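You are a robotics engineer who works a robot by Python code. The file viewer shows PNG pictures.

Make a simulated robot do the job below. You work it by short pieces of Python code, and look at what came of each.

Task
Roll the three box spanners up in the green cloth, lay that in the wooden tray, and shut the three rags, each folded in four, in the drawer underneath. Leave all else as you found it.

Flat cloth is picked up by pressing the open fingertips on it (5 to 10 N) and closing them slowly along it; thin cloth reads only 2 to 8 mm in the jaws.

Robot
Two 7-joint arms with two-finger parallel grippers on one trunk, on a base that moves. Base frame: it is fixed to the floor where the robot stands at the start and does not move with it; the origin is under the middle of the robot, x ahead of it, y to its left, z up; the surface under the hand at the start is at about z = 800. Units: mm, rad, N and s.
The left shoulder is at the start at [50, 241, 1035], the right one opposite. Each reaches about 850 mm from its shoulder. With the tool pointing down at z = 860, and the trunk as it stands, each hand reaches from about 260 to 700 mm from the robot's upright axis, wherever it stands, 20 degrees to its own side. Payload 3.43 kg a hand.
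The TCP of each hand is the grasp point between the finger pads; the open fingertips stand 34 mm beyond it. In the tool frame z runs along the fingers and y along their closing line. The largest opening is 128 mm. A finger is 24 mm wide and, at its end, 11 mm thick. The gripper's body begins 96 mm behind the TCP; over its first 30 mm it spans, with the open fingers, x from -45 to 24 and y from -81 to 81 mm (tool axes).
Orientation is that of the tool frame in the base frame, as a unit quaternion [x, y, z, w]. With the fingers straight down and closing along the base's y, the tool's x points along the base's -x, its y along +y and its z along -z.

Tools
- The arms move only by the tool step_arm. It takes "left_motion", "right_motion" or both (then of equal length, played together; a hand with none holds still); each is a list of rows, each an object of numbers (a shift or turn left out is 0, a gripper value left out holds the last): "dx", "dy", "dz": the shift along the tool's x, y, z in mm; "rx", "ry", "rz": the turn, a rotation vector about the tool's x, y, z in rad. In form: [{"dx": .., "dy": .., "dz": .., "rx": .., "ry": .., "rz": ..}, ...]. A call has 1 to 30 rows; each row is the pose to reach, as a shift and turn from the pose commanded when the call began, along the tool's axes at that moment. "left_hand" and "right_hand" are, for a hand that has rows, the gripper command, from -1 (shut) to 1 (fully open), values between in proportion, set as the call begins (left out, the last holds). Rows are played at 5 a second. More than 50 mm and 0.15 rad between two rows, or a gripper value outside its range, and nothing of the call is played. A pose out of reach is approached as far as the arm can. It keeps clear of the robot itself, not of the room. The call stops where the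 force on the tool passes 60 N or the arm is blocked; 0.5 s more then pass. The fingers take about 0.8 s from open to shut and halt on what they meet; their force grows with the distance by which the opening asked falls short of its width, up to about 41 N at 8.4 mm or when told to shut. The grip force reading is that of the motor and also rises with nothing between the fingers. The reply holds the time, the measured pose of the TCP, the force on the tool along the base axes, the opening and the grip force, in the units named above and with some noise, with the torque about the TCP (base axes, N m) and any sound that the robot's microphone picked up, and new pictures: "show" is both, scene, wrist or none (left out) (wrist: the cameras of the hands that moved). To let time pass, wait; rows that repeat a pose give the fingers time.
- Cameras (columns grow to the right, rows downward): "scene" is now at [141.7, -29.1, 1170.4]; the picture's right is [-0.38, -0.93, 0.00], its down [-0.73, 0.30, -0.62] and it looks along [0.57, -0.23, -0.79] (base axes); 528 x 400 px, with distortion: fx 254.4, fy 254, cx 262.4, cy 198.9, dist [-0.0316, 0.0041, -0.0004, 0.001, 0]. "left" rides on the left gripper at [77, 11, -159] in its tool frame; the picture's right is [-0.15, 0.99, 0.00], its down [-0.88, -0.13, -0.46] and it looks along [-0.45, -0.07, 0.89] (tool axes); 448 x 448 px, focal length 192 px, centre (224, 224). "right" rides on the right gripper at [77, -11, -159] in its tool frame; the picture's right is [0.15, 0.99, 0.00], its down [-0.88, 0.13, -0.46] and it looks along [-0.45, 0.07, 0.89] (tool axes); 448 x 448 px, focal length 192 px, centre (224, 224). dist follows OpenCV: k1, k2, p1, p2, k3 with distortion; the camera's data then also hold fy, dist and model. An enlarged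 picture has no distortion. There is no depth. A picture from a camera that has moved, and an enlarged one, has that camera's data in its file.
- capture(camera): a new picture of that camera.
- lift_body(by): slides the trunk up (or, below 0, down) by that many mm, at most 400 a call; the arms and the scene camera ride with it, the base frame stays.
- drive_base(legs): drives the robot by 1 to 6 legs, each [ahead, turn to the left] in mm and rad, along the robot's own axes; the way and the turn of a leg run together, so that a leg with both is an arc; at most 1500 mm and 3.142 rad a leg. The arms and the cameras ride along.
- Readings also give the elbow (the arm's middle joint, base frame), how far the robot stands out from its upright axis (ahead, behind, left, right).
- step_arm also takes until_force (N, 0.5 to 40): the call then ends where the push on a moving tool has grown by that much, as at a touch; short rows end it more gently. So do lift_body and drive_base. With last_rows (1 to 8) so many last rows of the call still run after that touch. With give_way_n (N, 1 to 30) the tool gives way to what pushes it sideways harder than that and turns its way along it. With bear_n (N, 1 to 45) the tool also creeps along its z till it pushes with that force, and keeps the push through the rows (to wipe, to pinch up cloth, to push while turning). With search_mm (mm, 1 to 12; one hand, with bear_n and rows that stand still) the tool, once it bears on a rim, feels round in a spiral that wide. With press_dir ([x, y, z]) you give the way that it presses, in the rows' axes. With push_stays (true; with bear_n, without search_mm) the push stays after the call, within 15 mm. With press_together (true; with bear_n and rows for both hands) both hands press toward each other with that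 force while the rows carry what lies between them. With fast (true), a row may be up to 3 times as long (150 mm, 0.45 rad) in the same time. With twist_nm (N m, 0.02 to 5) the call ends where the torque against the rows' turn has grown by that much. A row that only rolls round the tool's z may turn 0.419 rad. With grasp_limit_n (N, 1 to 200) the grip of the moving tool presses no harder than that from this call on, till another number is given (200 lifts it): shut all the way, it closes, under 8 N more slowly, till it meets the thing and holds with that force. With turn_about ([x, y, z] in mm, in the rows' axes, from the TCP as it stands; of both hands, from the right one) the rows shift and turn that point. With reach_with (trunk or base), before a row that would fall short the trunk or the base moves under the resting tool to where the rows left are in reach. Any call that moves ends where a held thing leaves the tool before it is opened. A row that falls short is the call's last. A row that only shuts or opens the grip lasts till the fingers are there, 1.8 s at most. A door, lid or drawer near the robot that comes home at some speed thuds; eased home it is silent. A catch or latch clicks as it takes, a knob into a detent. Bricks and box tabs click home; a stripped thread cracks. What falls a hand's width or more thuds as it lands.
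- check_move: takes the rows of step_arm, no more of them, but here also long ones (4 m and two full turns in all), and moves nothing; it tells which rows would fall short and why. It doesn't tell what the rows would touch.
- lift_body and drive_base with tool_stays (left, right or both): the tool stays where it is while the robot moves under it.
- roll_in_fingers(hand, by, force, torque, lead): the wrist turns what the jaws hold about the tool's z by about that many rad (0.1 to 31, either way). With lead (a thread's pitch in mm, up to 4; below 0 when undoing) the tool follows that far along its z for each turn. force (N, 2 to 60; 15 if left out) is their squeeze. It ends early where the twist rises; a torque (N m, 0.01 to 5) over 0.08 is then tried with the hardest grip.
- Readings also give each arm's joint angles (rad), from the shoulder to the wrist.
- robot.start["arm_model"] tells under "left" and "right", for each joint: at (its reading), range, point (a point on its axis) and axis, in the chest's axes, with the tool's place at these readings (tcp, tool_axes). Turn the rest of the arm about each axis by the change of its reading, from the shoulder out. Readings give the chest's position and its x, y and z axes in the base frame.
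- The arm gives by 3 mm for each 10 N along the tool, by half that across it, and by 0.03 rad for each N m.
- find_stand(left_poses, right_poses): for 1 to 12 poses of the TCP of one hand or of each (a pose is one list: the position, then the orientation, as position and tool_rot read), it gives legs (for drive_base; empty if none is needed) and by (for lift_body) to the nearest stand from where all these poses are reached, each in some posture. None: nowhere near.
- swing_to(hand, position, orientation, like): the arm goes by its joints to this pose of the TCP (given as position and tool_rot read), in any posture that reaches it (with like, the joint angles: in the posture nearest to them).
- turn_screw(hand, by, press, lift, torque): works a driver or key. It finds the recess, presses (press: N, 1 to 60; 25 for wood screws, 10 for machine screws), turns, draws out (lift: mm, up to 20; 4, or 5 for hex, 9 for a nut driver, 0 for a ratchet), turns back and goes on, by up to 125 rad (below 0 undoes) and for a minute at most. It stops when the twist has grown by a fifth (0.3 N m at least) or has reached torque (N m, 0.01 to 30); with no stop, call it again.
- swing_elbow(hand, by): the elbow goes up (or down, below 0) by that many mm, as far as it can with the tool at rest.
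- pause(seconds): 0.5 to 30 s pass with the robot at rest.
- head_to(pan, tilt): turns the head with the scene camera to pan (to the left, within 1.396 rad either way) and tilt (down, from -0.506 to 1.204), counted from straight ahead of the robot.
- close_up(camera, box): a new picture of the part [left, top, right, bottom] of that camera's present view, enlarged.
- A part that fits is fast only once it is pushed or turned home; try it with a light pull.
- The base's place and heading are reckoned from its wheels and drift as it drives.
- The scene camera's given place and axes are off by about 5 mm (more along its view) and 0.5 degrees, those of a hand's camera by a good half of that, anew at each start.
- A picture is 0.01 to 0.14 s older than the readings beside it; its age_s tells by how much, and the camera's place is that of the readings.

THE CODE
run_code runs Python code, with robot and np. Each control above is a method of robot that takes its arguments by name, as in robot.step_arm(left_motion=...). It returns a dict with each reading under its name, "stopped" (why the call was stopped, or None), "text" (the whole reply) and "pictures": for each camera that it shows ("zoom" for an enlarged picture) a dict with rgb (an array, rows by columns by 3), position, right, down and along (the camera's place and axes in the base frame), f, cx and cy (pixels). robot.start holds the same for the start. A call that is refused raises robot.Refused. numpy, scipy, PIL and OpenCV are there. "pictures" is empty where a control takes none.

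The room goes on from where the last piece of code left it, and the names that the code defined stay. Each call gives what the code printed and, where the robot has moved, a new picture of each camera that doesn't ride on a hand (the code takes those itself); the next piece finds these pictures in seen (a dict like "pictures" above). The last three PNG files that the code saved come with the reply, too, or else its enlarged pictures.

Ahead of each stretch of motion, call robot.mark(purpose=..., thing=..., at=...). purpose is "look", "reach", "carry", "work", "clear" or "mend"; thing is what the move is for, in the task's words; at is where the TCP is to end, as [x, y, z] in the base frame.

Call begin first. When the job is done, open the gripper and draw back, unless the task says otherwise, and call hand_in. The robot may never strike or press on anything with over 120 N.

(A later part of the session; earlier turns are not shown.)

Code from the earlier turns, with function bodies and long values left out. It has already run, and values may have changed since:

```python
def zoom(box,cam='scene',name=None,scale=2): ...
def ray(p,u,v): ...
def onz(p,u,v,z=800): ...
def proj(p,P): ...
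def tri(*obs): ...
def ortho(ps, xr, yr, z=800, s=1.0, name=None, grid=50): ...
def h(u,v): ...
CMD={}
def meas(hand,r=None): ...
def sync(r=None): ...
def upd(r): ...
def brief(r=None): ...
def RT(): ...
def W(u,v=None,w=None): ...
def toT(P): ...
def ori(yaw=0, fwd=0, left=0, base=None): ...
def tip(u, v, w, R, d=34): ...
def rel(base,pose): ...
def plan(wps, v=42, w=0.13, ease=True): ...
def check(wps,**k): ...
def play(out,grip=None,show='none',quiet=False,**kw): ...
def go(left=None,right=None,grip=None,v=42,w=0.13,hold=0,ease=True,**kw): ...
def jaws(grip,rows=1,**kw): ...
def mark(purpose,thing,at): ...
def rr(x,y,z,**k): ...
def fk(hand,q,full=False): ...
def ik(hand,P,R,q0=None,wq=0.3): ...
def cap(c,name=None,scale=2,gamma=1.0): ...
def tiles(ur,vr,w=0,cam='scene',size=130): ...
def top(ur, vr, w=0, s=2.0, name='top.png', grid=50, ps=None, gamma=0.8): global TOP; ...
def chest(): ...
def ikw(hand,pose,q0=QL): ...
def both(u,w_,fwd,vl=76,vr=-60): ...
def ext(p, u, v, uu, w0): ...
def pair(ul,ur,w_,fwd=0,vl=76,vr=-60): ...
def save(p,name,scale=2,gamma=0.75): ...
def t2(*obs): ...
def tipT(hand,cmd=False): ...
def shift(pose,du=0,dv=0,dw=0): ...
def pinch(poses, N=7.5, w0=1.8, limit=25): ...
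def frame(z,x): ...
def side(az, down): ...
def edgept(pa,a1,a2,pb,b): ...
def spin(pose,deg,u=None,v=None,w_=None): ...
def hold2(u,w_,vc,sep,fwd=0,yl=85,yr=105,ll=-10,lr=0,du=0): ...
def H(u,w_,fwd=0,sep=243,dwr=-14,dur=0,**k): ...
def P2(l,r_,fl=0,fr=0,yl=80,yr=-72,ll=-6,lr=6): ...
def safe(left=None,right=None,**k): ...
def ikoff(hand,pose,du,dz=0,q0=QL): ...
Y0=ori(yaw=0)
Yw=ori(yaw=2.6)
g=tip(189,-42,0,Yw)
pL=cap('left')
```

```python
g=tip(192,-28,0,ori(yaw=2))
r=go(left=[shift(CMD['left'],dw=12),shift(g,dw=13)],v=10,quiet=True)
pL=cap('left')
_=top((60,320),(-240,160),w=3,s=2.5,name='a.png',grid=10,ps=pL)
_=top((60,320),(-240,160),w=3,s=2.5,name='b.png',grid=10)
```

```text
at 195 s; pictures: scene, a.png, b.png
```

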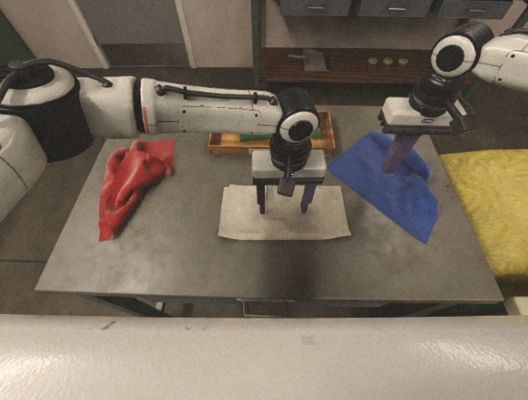

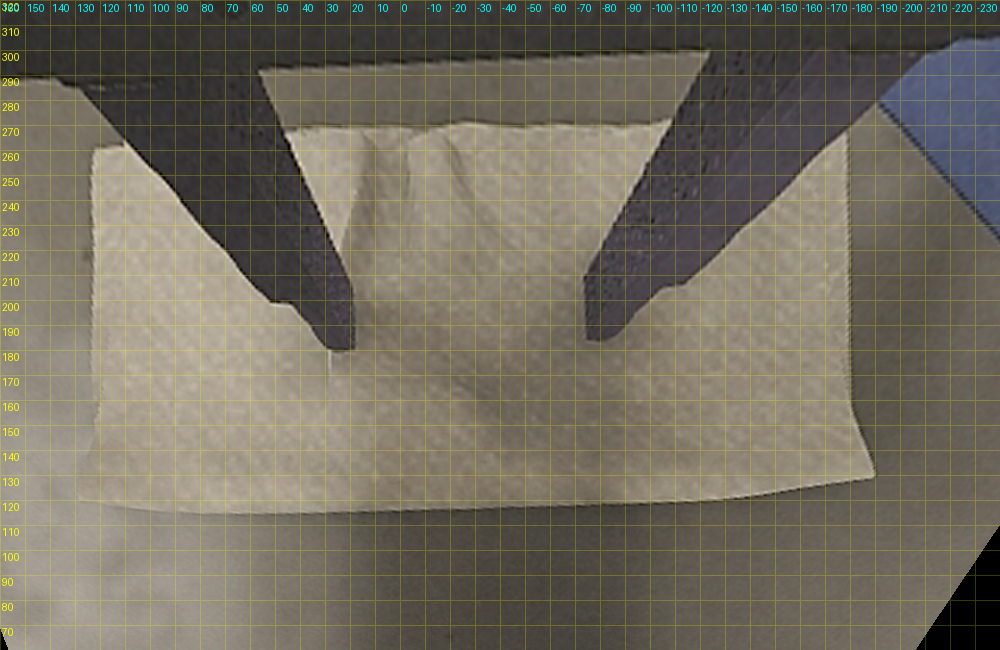

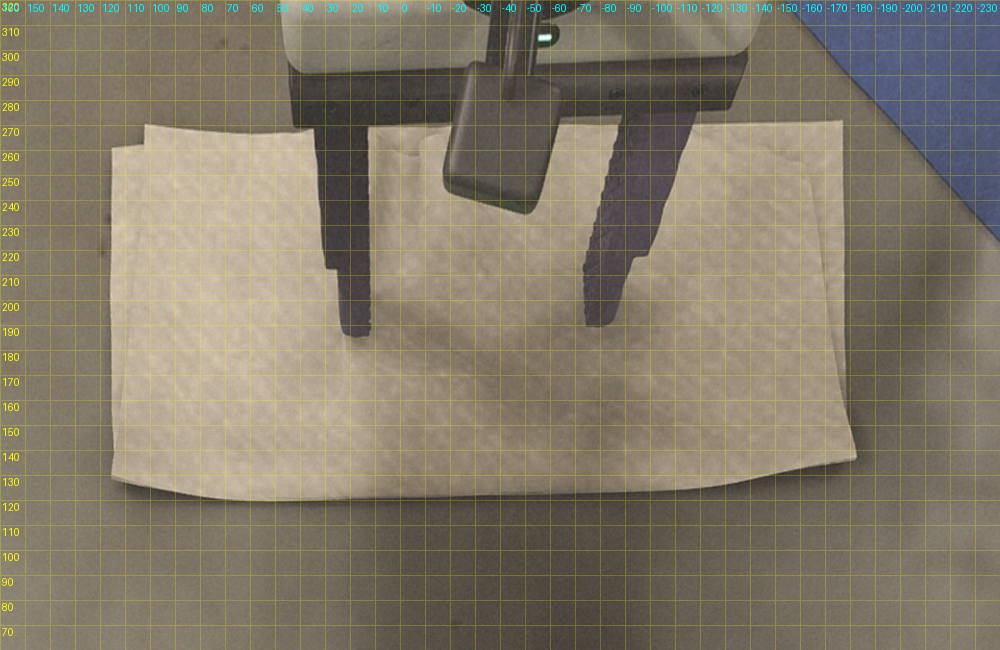

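```python
g=tip(194,-28.5,0,ori(yaw=1.5))
mark('mend','white rag',g[0])
r=go(left=shift(g,dw=-1.2),v=5,hold=1)
for mm in (66,48,30,14):
    r=play({'left':[CMD['left']]*1},{'left':mm},quiet=True); print(r['left_opening'],r['left_gripper_force'],r['left_contact_force'],r['left_moment'])
pL=zoom([130,100,320,290],'left','left.png')
_=top((60,320),(-240,160),w=3,s=2.5,name='b.png',grid=10)
```

```text
t 196.3 stopped None
  left T [193.7 -28.4  35.8] F [-2.0, 1.5, 7.2] open 83.6 gf 0.1 J [1.43, 0.03, -1.8, 1.35, 1.49, -1.32, 1.35]
  right T [ 269.8 -265.6  104.4] F [-0.6, -0.8, -1.5] open 0.0 gf 30.9 J [1.59, 0.84, -1.77, 1.54, 1.59, -1.38, 0.72]
66.0 0.5 [-1.0, 0.8, 7.3] [0.07, 0.09, -0.14]
49.0 0.0 [-2.2, -0.6, 5.6] [0.06, -0.2, -0.1]
29.2 1.1 [-1.4, -0.9, 6.5] [0.31, -0.19, 0.01]
13.9 2.0 [0.0, -0.7, 6.8] [0.2, -0.02, 0.08]
at 201 s; pictures: scene, left.png, b.png
```

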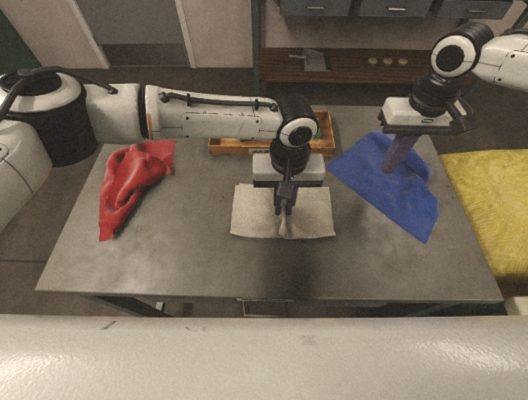

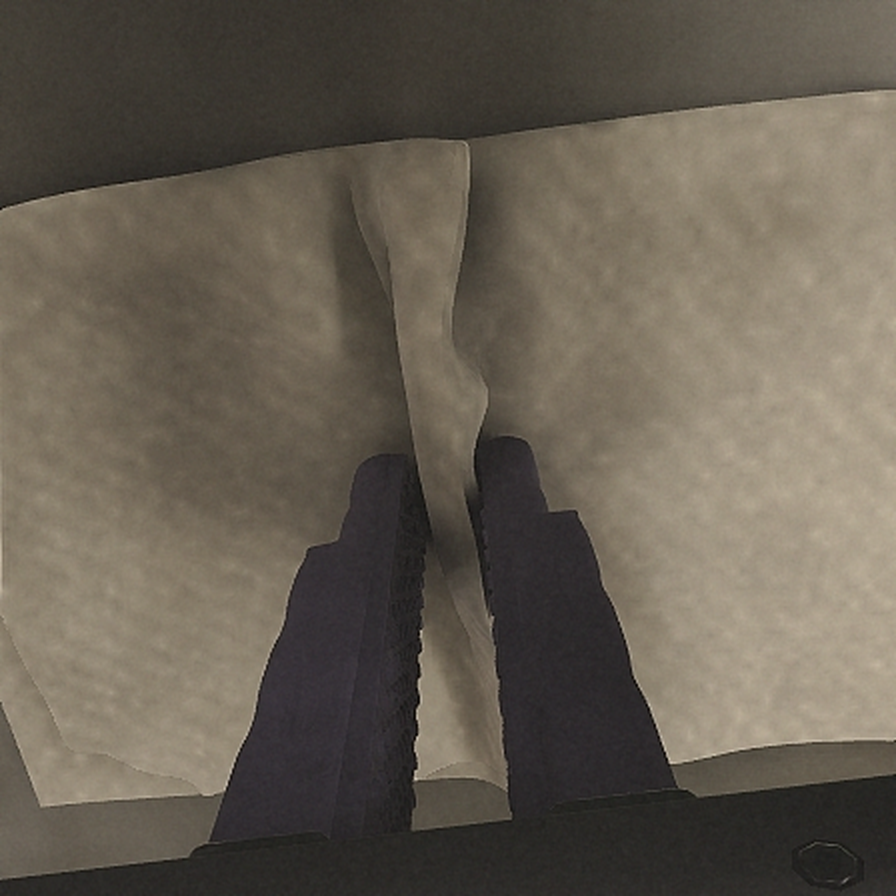

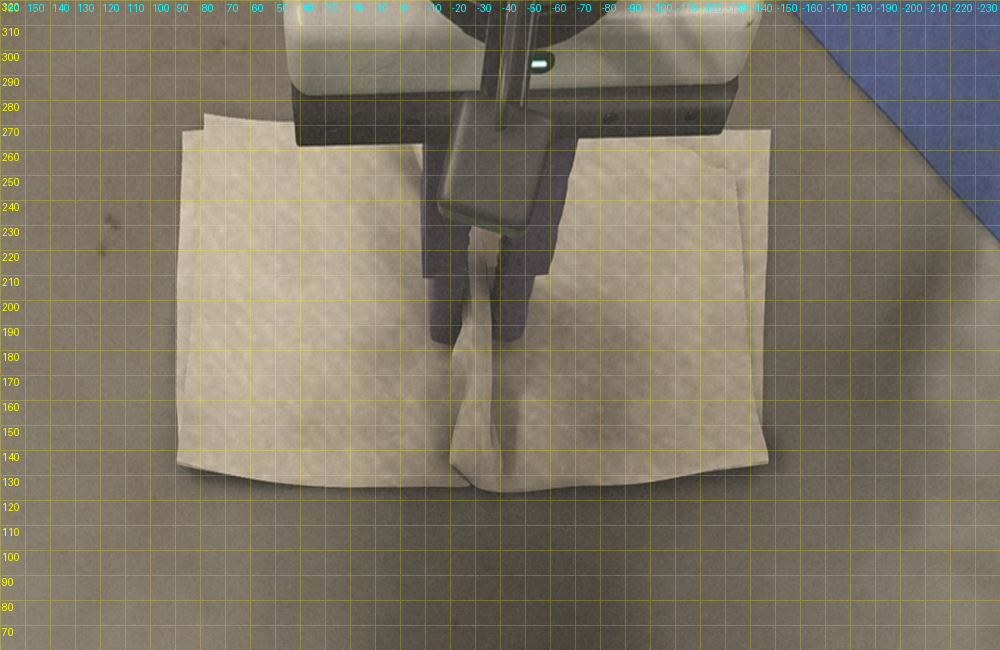

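```python
r=play({'left':[CMD['left']]*1},{'left':0})
mark('work','white rag',shift(g,dw=150)[0])
r=go(left=shift(g,dw=65),v=14)
pS=zoom([220,150,370,260],'scene','z.png'); pR=cap('right','right.png')
```

```text
t 201.8 stopped None
  left T [194.1 -28.8  35.9] F [0.0, 1.8, 6.4] open 3.1 gf 41.4 J [1.43, 0.03, -1.8, 1.35, 1.48, -1.32, 1.35]
  right T [ 269.9 -265.5  104.4] F [-0.6, -1.0, -1.3] open 0.0 gf 30.6 J [1.59, 0.84, -1.77, 1.54, 1.59, -1.38, 0.72]
t 203.4 stopped None
  left T [193.6 -29.2  99.5] F [1.4, 0.0, -0.4] open 3.1 gf 40.8 J [1.54, 0.06, -1.73, 1.42, 1.57, -1.41, 1.37]
  right T [ 270.2 -265.7  104.2] F [0.1, -0.1, -2.7] open 0.0 gf 30.2 J [1.59, 0.84, -1.77, 1.54, 1.59, -1.38, 0.72]
at 203 s; pictures: scene, z.png, right.png
```

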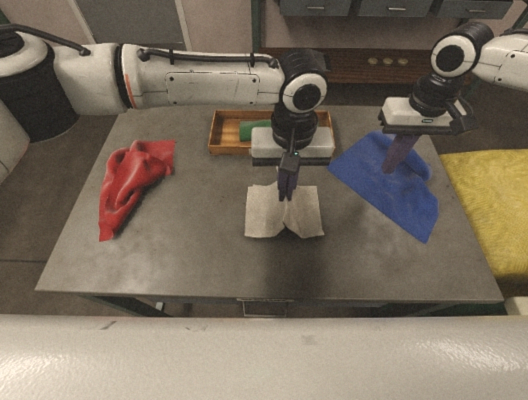

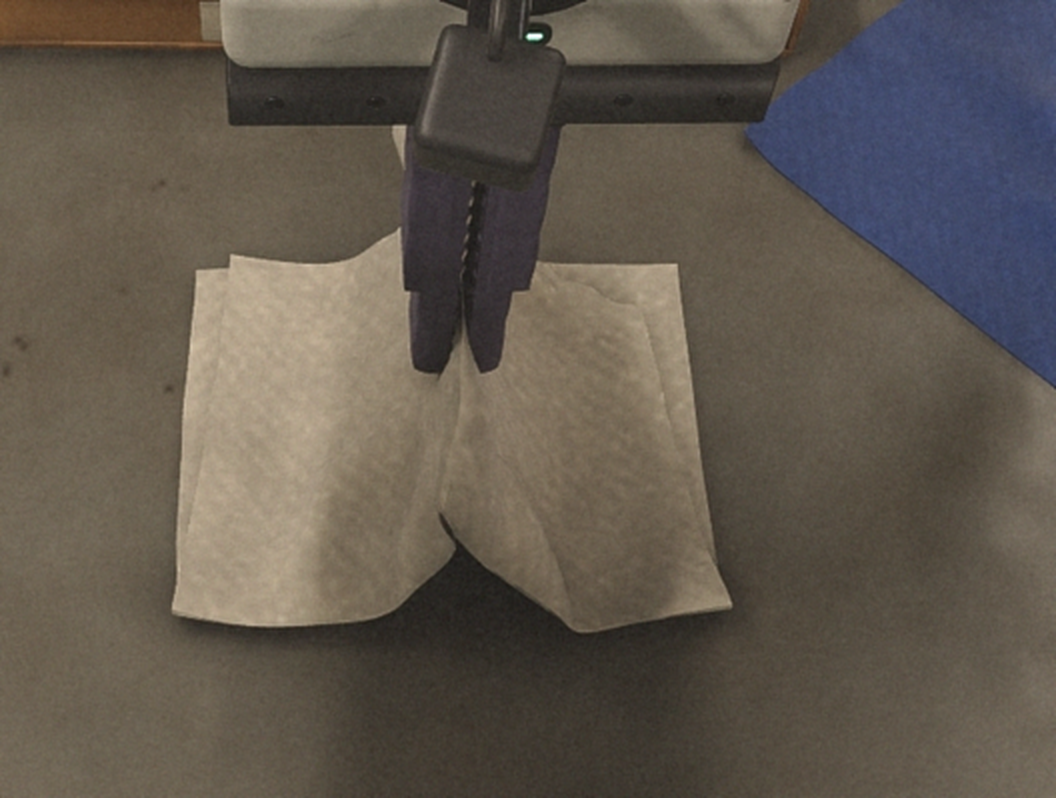

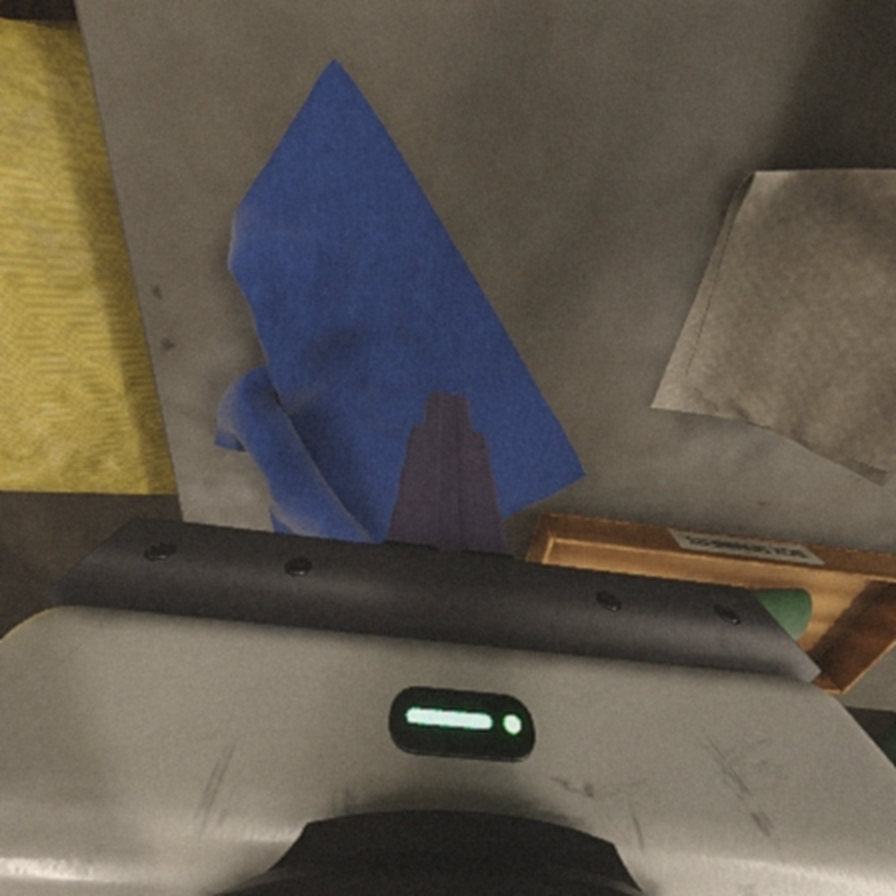

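```python
r=go(left=tip(180,10,160,ori(yaw=1.5)),v=20)
pS=zoom([205,110,335,240],'scene','z.png'); pR=cap('right','right.png'); pL=zoom([130,80,320,290],'left','left.png')
```

```text
t 205.2 stopped None
  left T [179.9   9.5 193.8] F [-0.3, -0.4, -0.7] open 3.1 gf 40.6 J [1.7, 0.2, -1.62, 1.6, 1.7, -1.55, 1.4]
  right T [ 270.2 -265.7  104.1] F [0.6, -0.1, -2.5] open 0.0 gf 30.8 J [1.59, 0.84, -1.77, 1.54, 1.59, -1.39, 0.72]
at 207 s; pictures: scene, z.png, right.png, left.png
```

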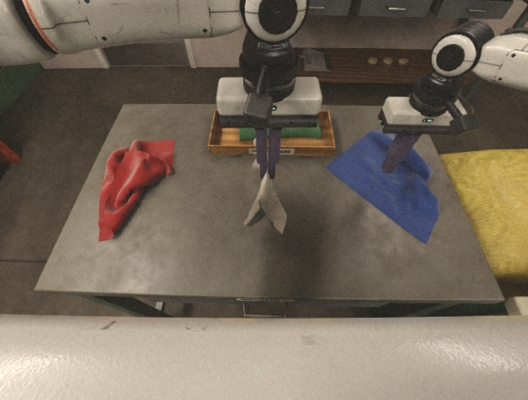

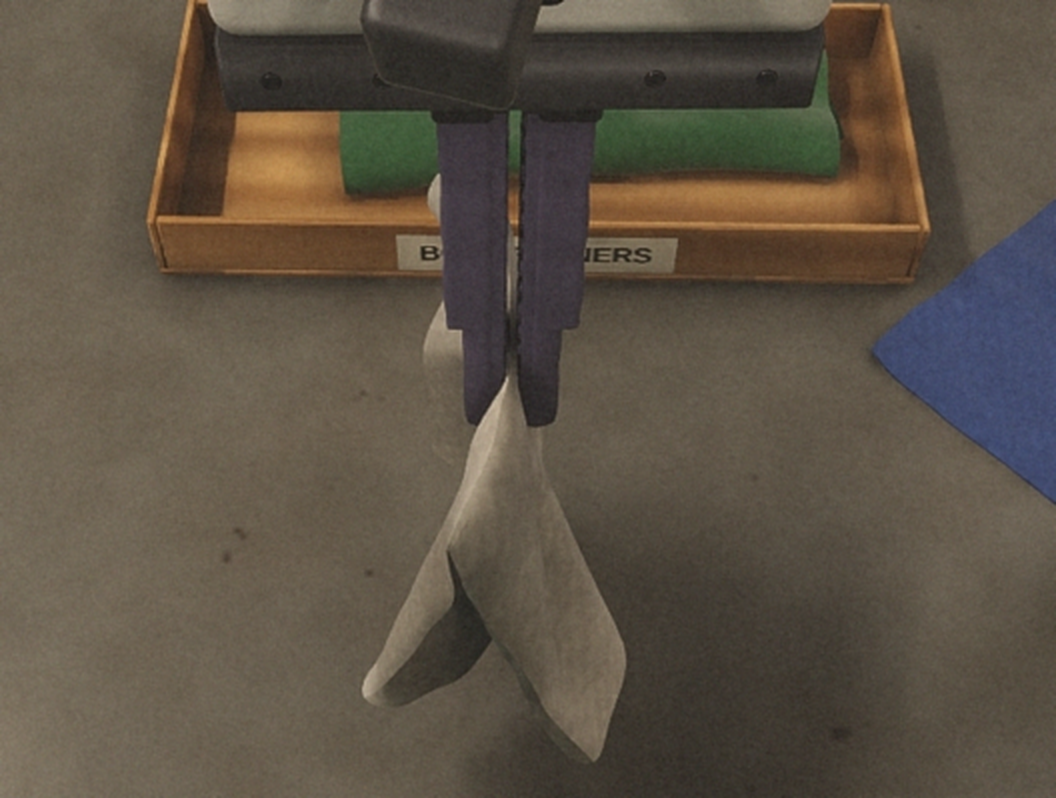

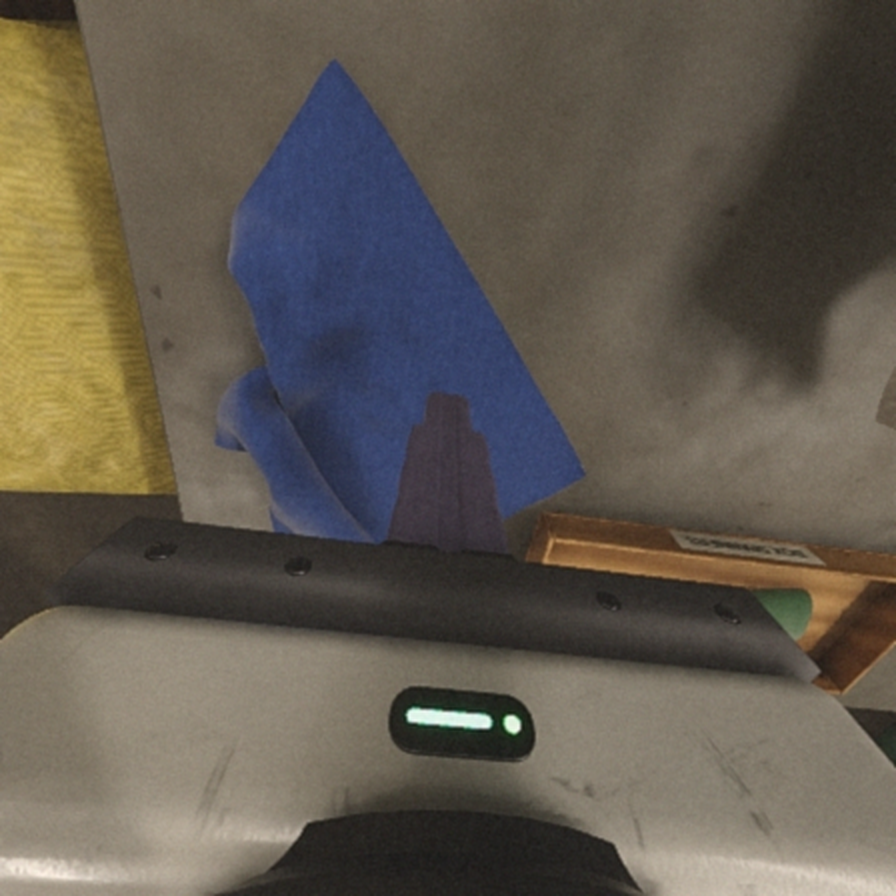

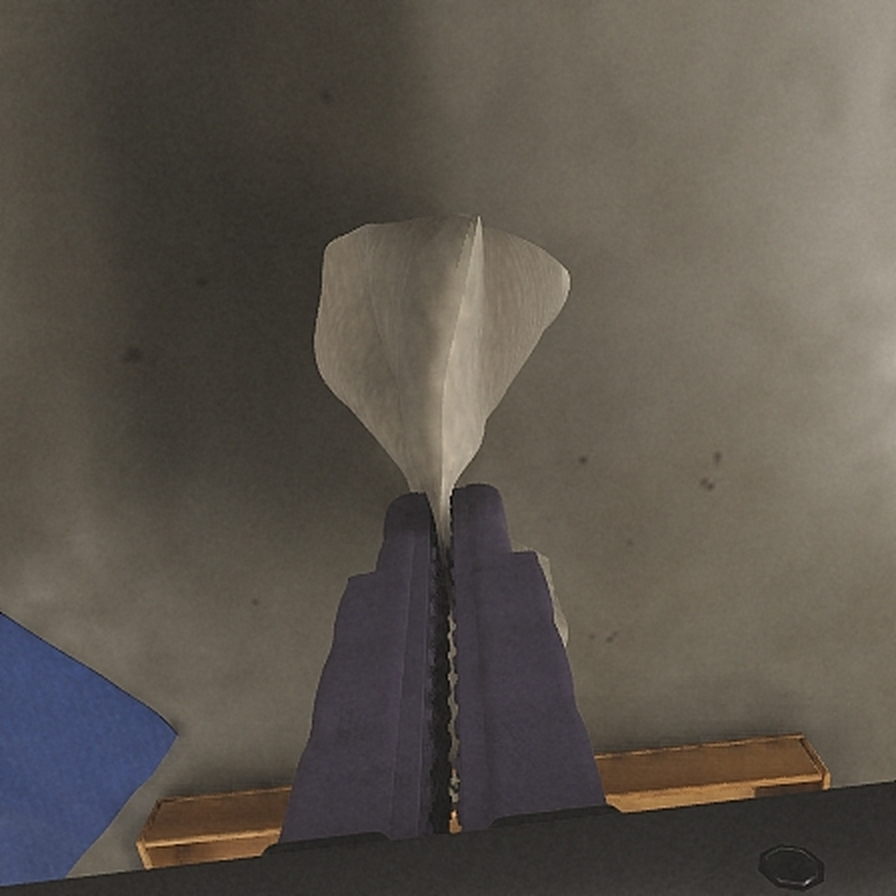

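```python
gr=tip(331,-167,0,Y0)
mark('reach','blue rag',gr[0])
r=safe(left=[tip(160,150,168,Y0),tip(130,250,175,Y0)],right=[tip(320,-180,30,Y0),shift(gr,dw=8)],v=[28,28],quiet=True)
r=go(right=shift(gr,dw=-0.8),v=5,hold=1)
mark('work','blue rag',tip(70,70,0,Y0)[0])
r=safe(right=[tip(230,-95,-0.6,Y0),tip(115,-15,-0.4,Y0),tip(72,65,-0.4,Y0)],v=24)
_=top((0,520),(-500,500),w=3,s=1.3,name='a.png',grid=50)
```

```text
t 209.9 stopped None
  left T [128.6 248.7 210. ] F [-0.5, -0.1, 0.3] open 3.1 gf 41.1 J [1.76, 1.0, -1.61, 2.11, 1.71, -1.62, 1.09]
  right T [ 331.6 -167.4   35.8] F [0.3, 0.2, 4.8] open 0.0 gf 30.6 J [1.43, 0.43, -1.74, 1.09, 1.56, -1.3, 0.7]
t 213.5 stopped None
  left T [129.  248.6 209.9] F [-1.5, -0.4, 0.9] open 3.1 gf 40.9 J [1.76, 1.0, -1.61, 2.11, 1.72, -1.63, 1.09]
  right T [71.8 64.2 35.8] F [0.5, -1.9, 1.6] open 0.0 gf 30.3 J [1.42, 0.06, -1.82, 1.78, 1.36, -1.35, 1.78]
at 214 s; pictures: scene, a.png
```

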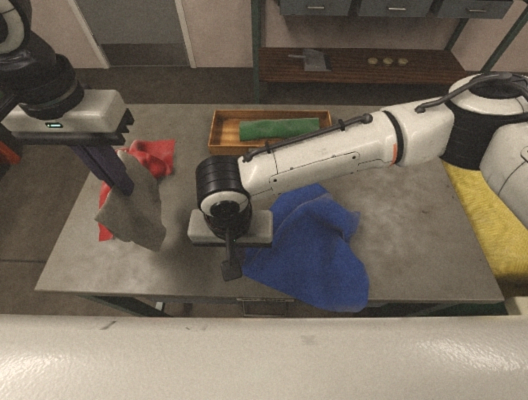

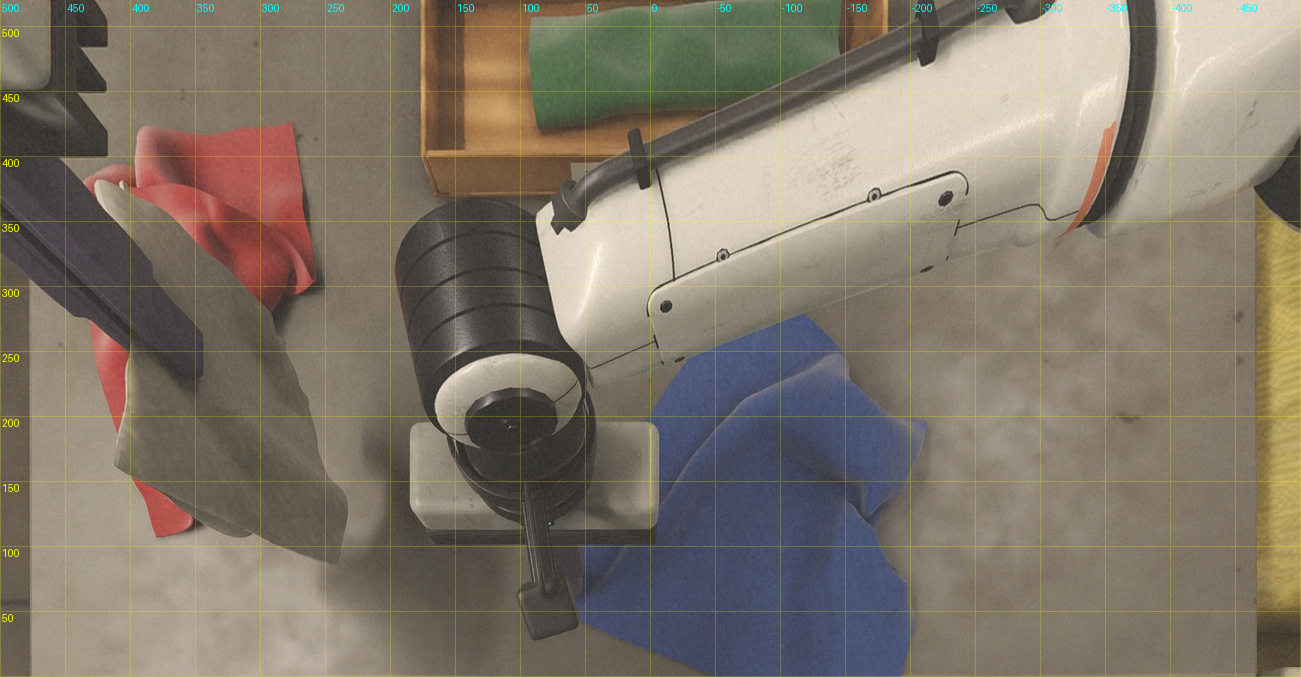

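```python
pR=cap('right','right.png',gamma=0.7); pS=zoom([230,250,390,320],'scene','z.png'); pL=cap('left','left.png')
```

```text
at 214 s; pictures: right.png, z.png, left.png
```

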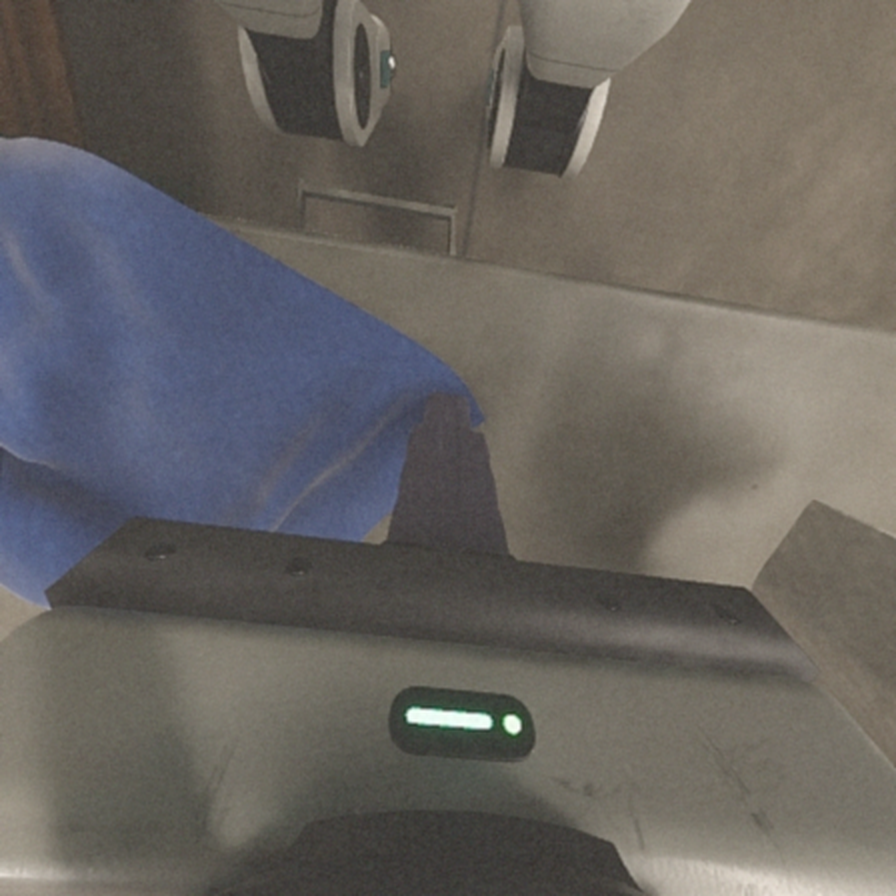

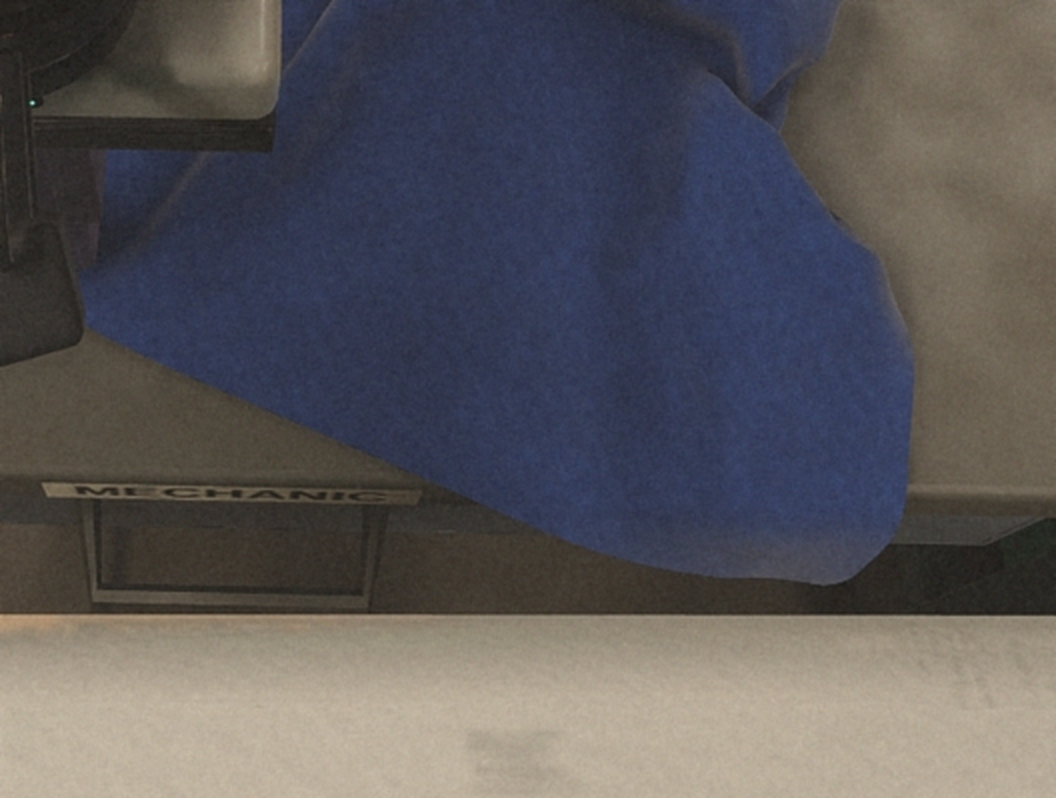

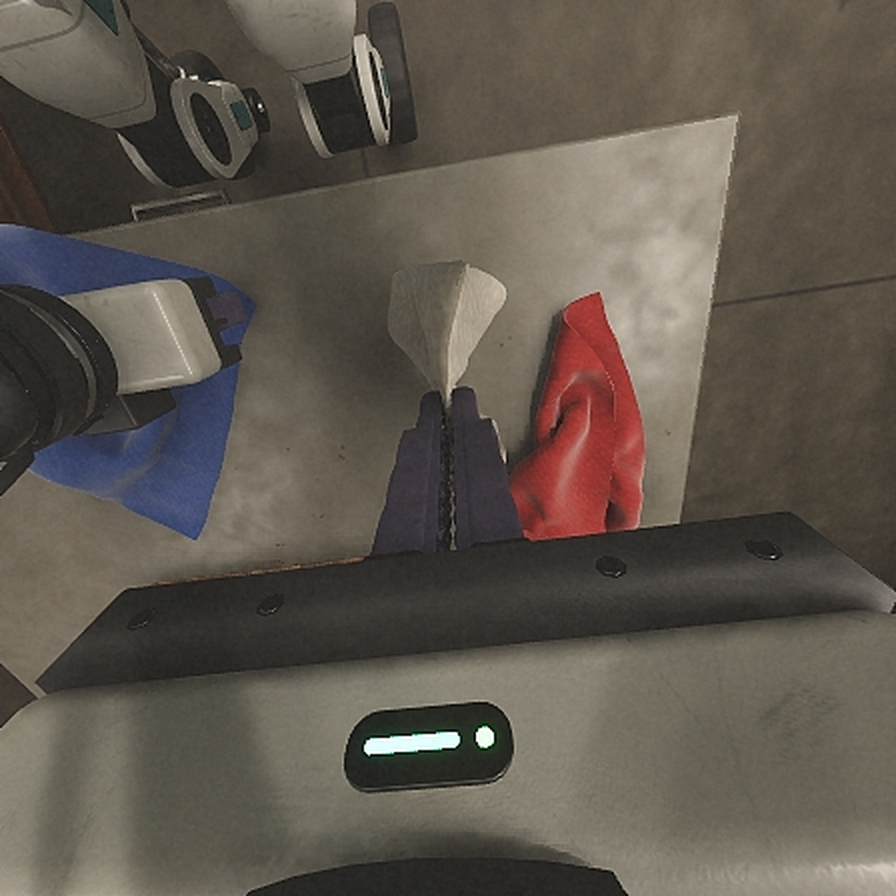

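```python
print('bar ends',t2((pS,92,597),(pR,455,212)),t2((pS,367,603),(pR,303,190)))
mark('reach','drawer',W(-60,8,60))
r=safe(right=[tip(75,62,25,Y0),tip(150,0,75,ori(yaw=60))],v=[20,42],quiet=True,grip={'right':26})
r=upd(robot.drive_base(legs=[[-195,0]])); sync(); print(r['stopped'],r['robot x, y, heading']); brief()
T1=top((-120,620),(-520,520),s=1.3,name='a.png')
```

```text
bar ends (array([-25.4,  53.5, -68.2]), array([1.1, 1.1])) (array([-24. , -37.7, -80.2]), array([1., 1.]))
None [14.1, -146.1, -0.08]
t 218.4 stopped None
  left T [-68.9 244.2 209.9] F [0.1, 0.8, -0.4] open 3.1 gf 40.9 J [1.75, 1.0, -1.61, 2.11, 1.71, -1.62, 1.09]
  right T [-46.4  -5.3 110. ] F [-0.9, 1.3, -1.8] open 25.8 gf 0.1 J [1.57, 0.29, -1.72, 1.78, 1.54, -1.42, 0.46]
at 219 s; pictures: scene, a.png
```

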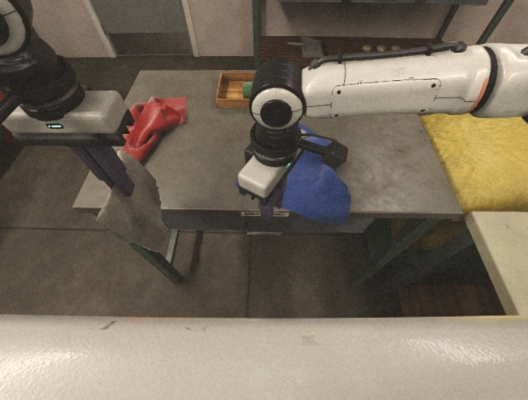

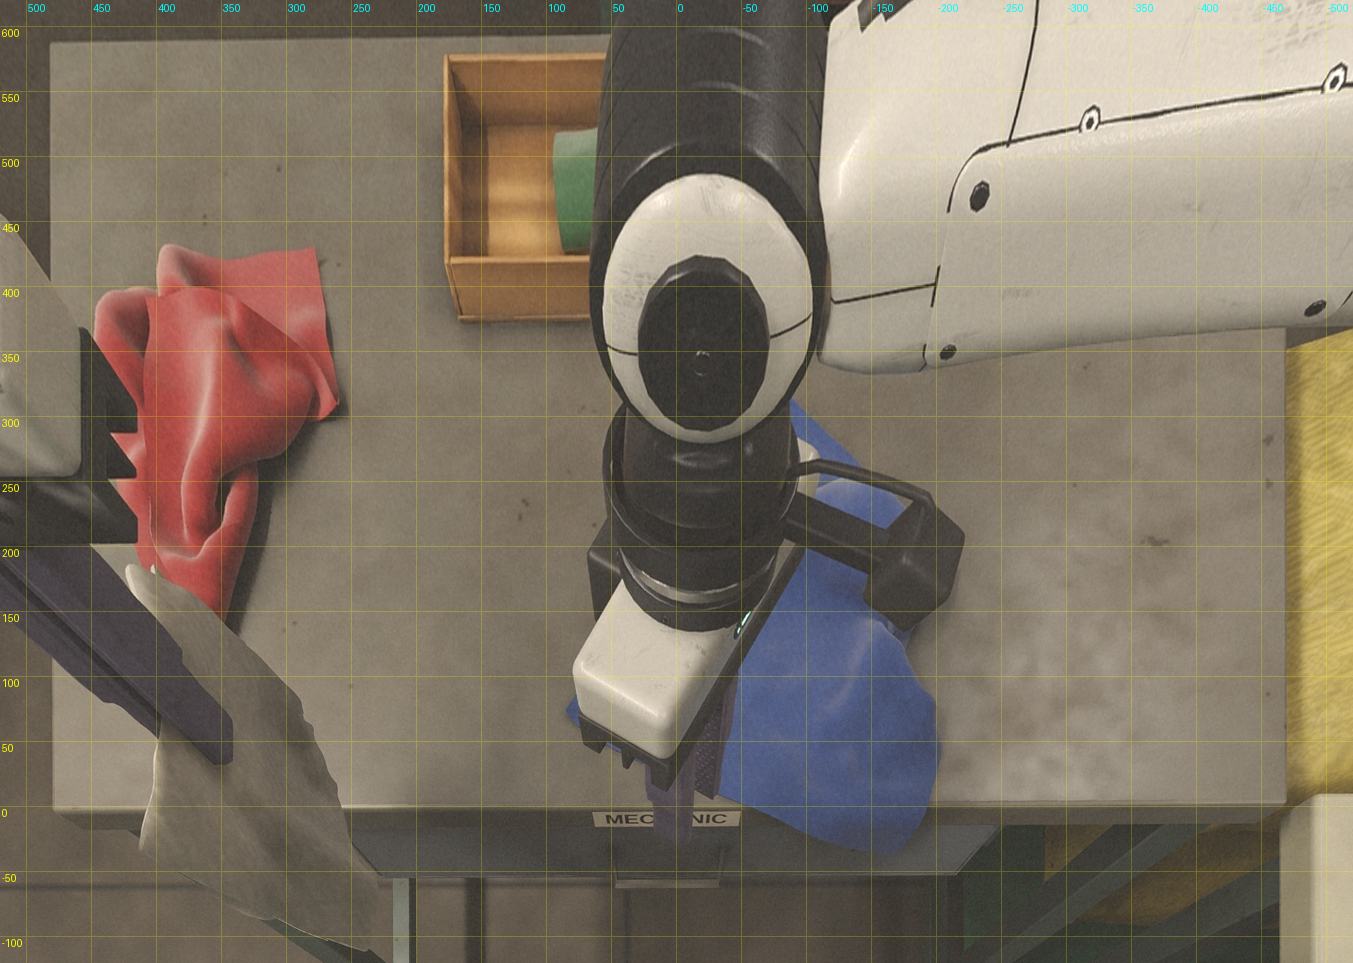

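```python
def bar(u,f,depth=10,v=8,w_=-74):
    R=ori(yaw=90,fwd=f); return (W(u,v,w_)-R.apply([0,0,34-depth]),R)
mark('reach','drawer',bar(-24,25)[0])
r=safe(right=[tip(-62,8,10,ori(yaw=85,fwd=22)),bar(-24,25,depth=-28)],v=30)
pR=zoom([140,110,310,280],'right'); save(pR,'right.png',2,0.6)
X=W(-24,8,-74); print(proj(pR,np.array([W(-24,-37,-74),X,W(-24,53,-74)]))*2)
```

```text
t 221.4 stopped None
  left T [-69.2 244.2 209.8] F [0.0, 0.6, -0.1] open 3.1 gf 41.1 J [1.75, 1.0, -1.61, 2.11, 1.71, -1.62, 1.09]
  right T [-49.7   8.3 -17.9] F [-1.3, -0.1, 0.6] open 25.8 gf 0.0 J [1.43, 0.1, -2.12, 1.86, 0.81, -1.26, 0.5]
[[481.5 259.1]
 [449.5 462.5]
 [422.7 633.2]]
at 221 s; pictures: scene, right.png
```

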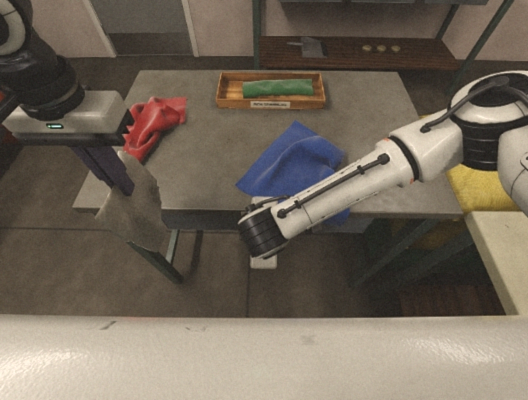

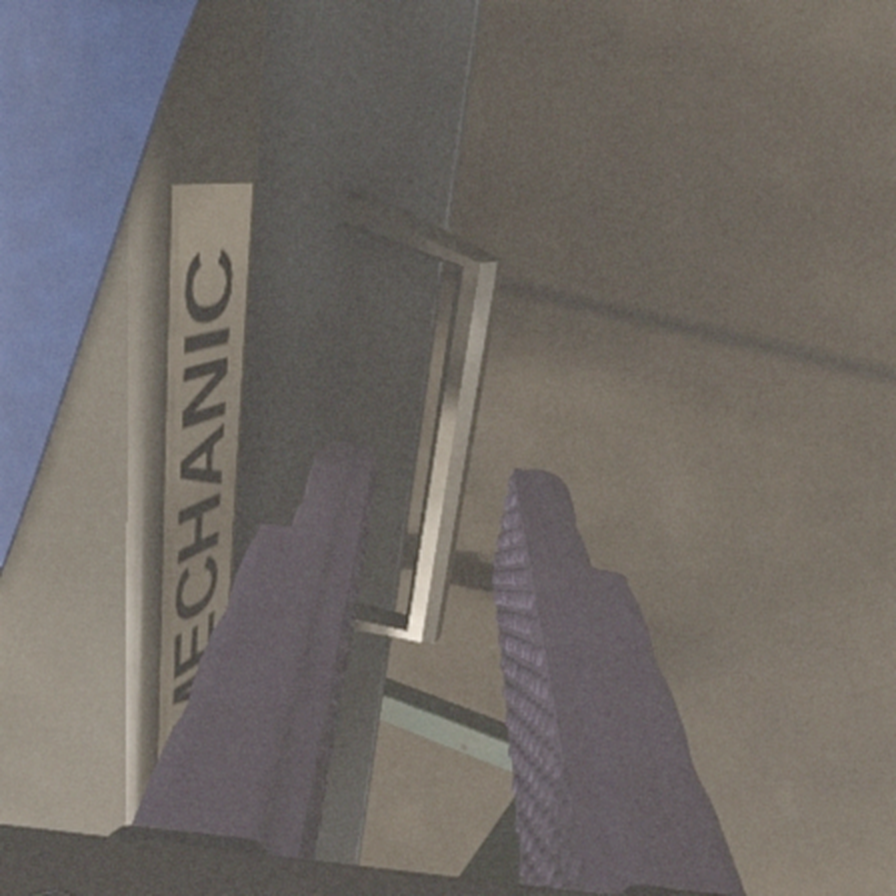

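```python
r=go(right=bar(-24,25,depth=11),grip={'right':18},v=12)
mark('work','drawer',bar(-235,-12)[0])
r=go(right=bar(-50,22,depth=11),grip={'right':14},v=6,until_force=22)
```

```text
t 222.7 stopped None
  left T [-69.2 244.2 209.8] F [0.0, 0.7, -0.3] open 3.1 gf 40.9 J [1.75, 1.0, -1.61, 2.11, 1.71, -1.62, 1.09]
  right T [-33.    8.5 -52.7] F [-2.0, 0.7, 0.7] open 18.0 gf 0.1 J [1.36, 0.09, -2.15, 1.73, 0.77, -1.19, 0.46]
t 224.2 stopped None
  left T [-69.3 244.4 209.7] F [1.0, 0.9, -0.3] open 3.1 gf 41.3 J [1.75, 1.0, -1.61, 2.11, 1.71, -1.63, 1.09]
  right T [-57.9   8.4 -52. ] F [2.4, 0.3, -0.2] open 14.3 gf 1.2 J [1.37, 0.09, -2.15, 1.79, 0.8, -1.2, 0.48]
at 224 s; pictures: scene
```

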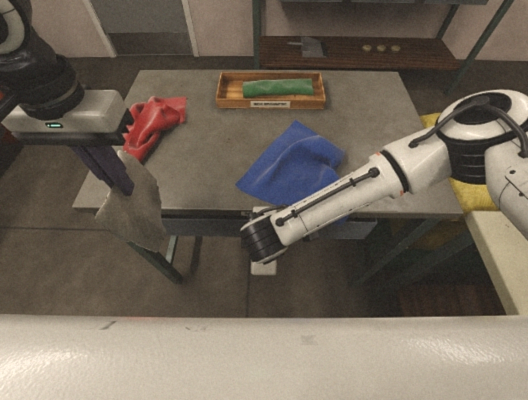

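```python
r=safe(right=[bar(-140,8,depth=11),bar(-238,-12,depth=11)],v=15)
pR=cap('right','right.png',gamma=0.7); pL=cap('left','left.png',gamma=0.7)
```

```text
t 227.2 stopped None
  left T [-69.1 244.2 209.8] F [0.7, 1.1, -0.4] open 3.1 gf 40.9 J [1.75, 1.0, -1.61, 2.11, 1.71, -1.62, 1.09]
  right T [-232.3    8.6  -50.8] F [2.4, 0.7, -1.2] open 14.3 gf 0.9 J [1.26, 0.14, -2.04, 1.91, 1.29, -1.15, 0.3]
at 227 s; pictures: scene, right.png, left.png
```

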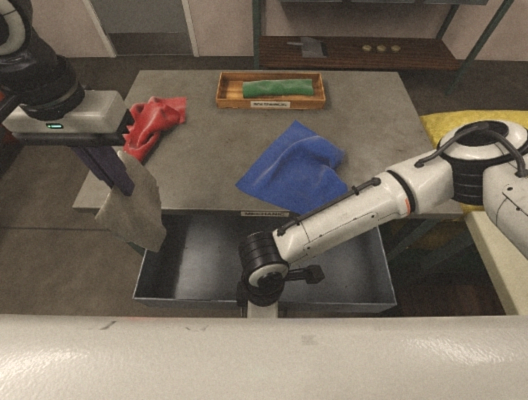

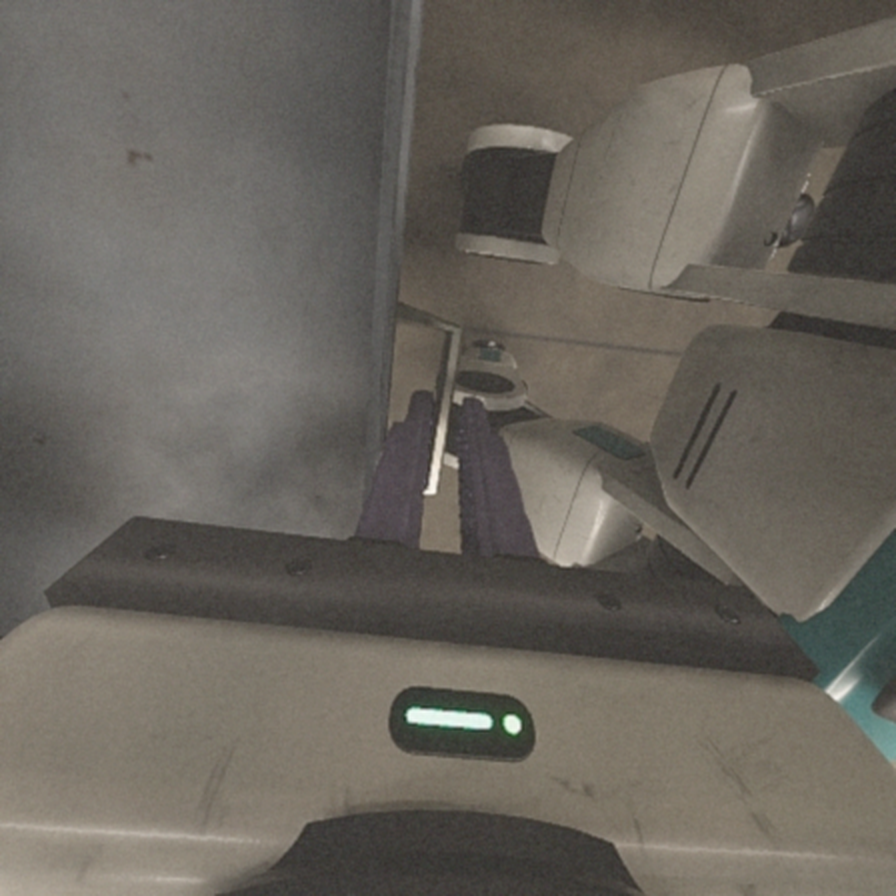

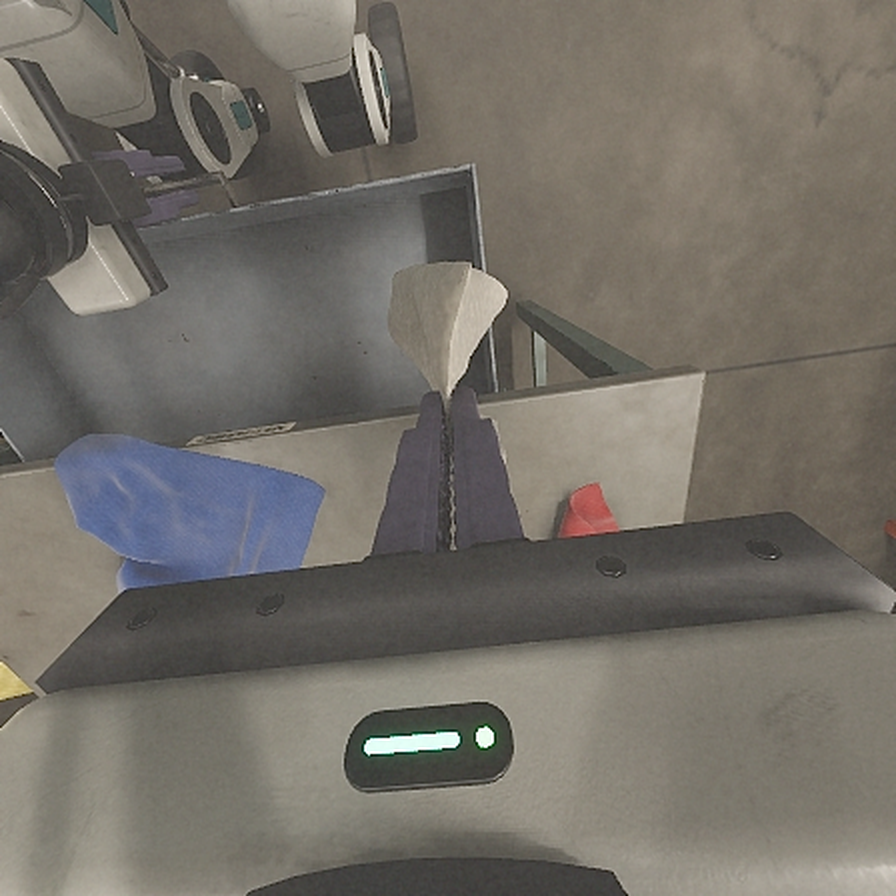

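```python
mark('clear','drawer',tip(-110,-300,70,ori(yaw=30))[0])
r=safe(right=[bar(-240,-12,depth=-55),tip(-195,-90,50,ori(yaw=70,fwd=-6)),tip(-110,-300,70,ori(yaw=30))],grip={'right':18},v=[20,42,42])
pS=zoom([115,195,265,315],'scene'); save(pS,'a.png',2,0.6)
pS2=zoom([265,195,415,315],'scene'); save(pS2,'b.png',2,0.6)
pL=cap('left'); pR=cap('right','right.png',gamma=0.6)
```

```text
t 230.5 stopped None
  left T [-69.2 244.3 209.8] F [0.0, 0.7, -0.4] open 3.1 gf 41.3 J [1.75, 1.0, -1.61, 2.11, 1.71, -1.63, 1.09]
  right T [-109.5 -300.   104.2] F [0.1, 1.6, -0.9] open 18.4 gf 0.1 J [1.72, 1.34, -1.95, 2.28, 1.45, -1.37, 0.45]
at 230 s; pictures: scene, a.png, b.png, right.png
```

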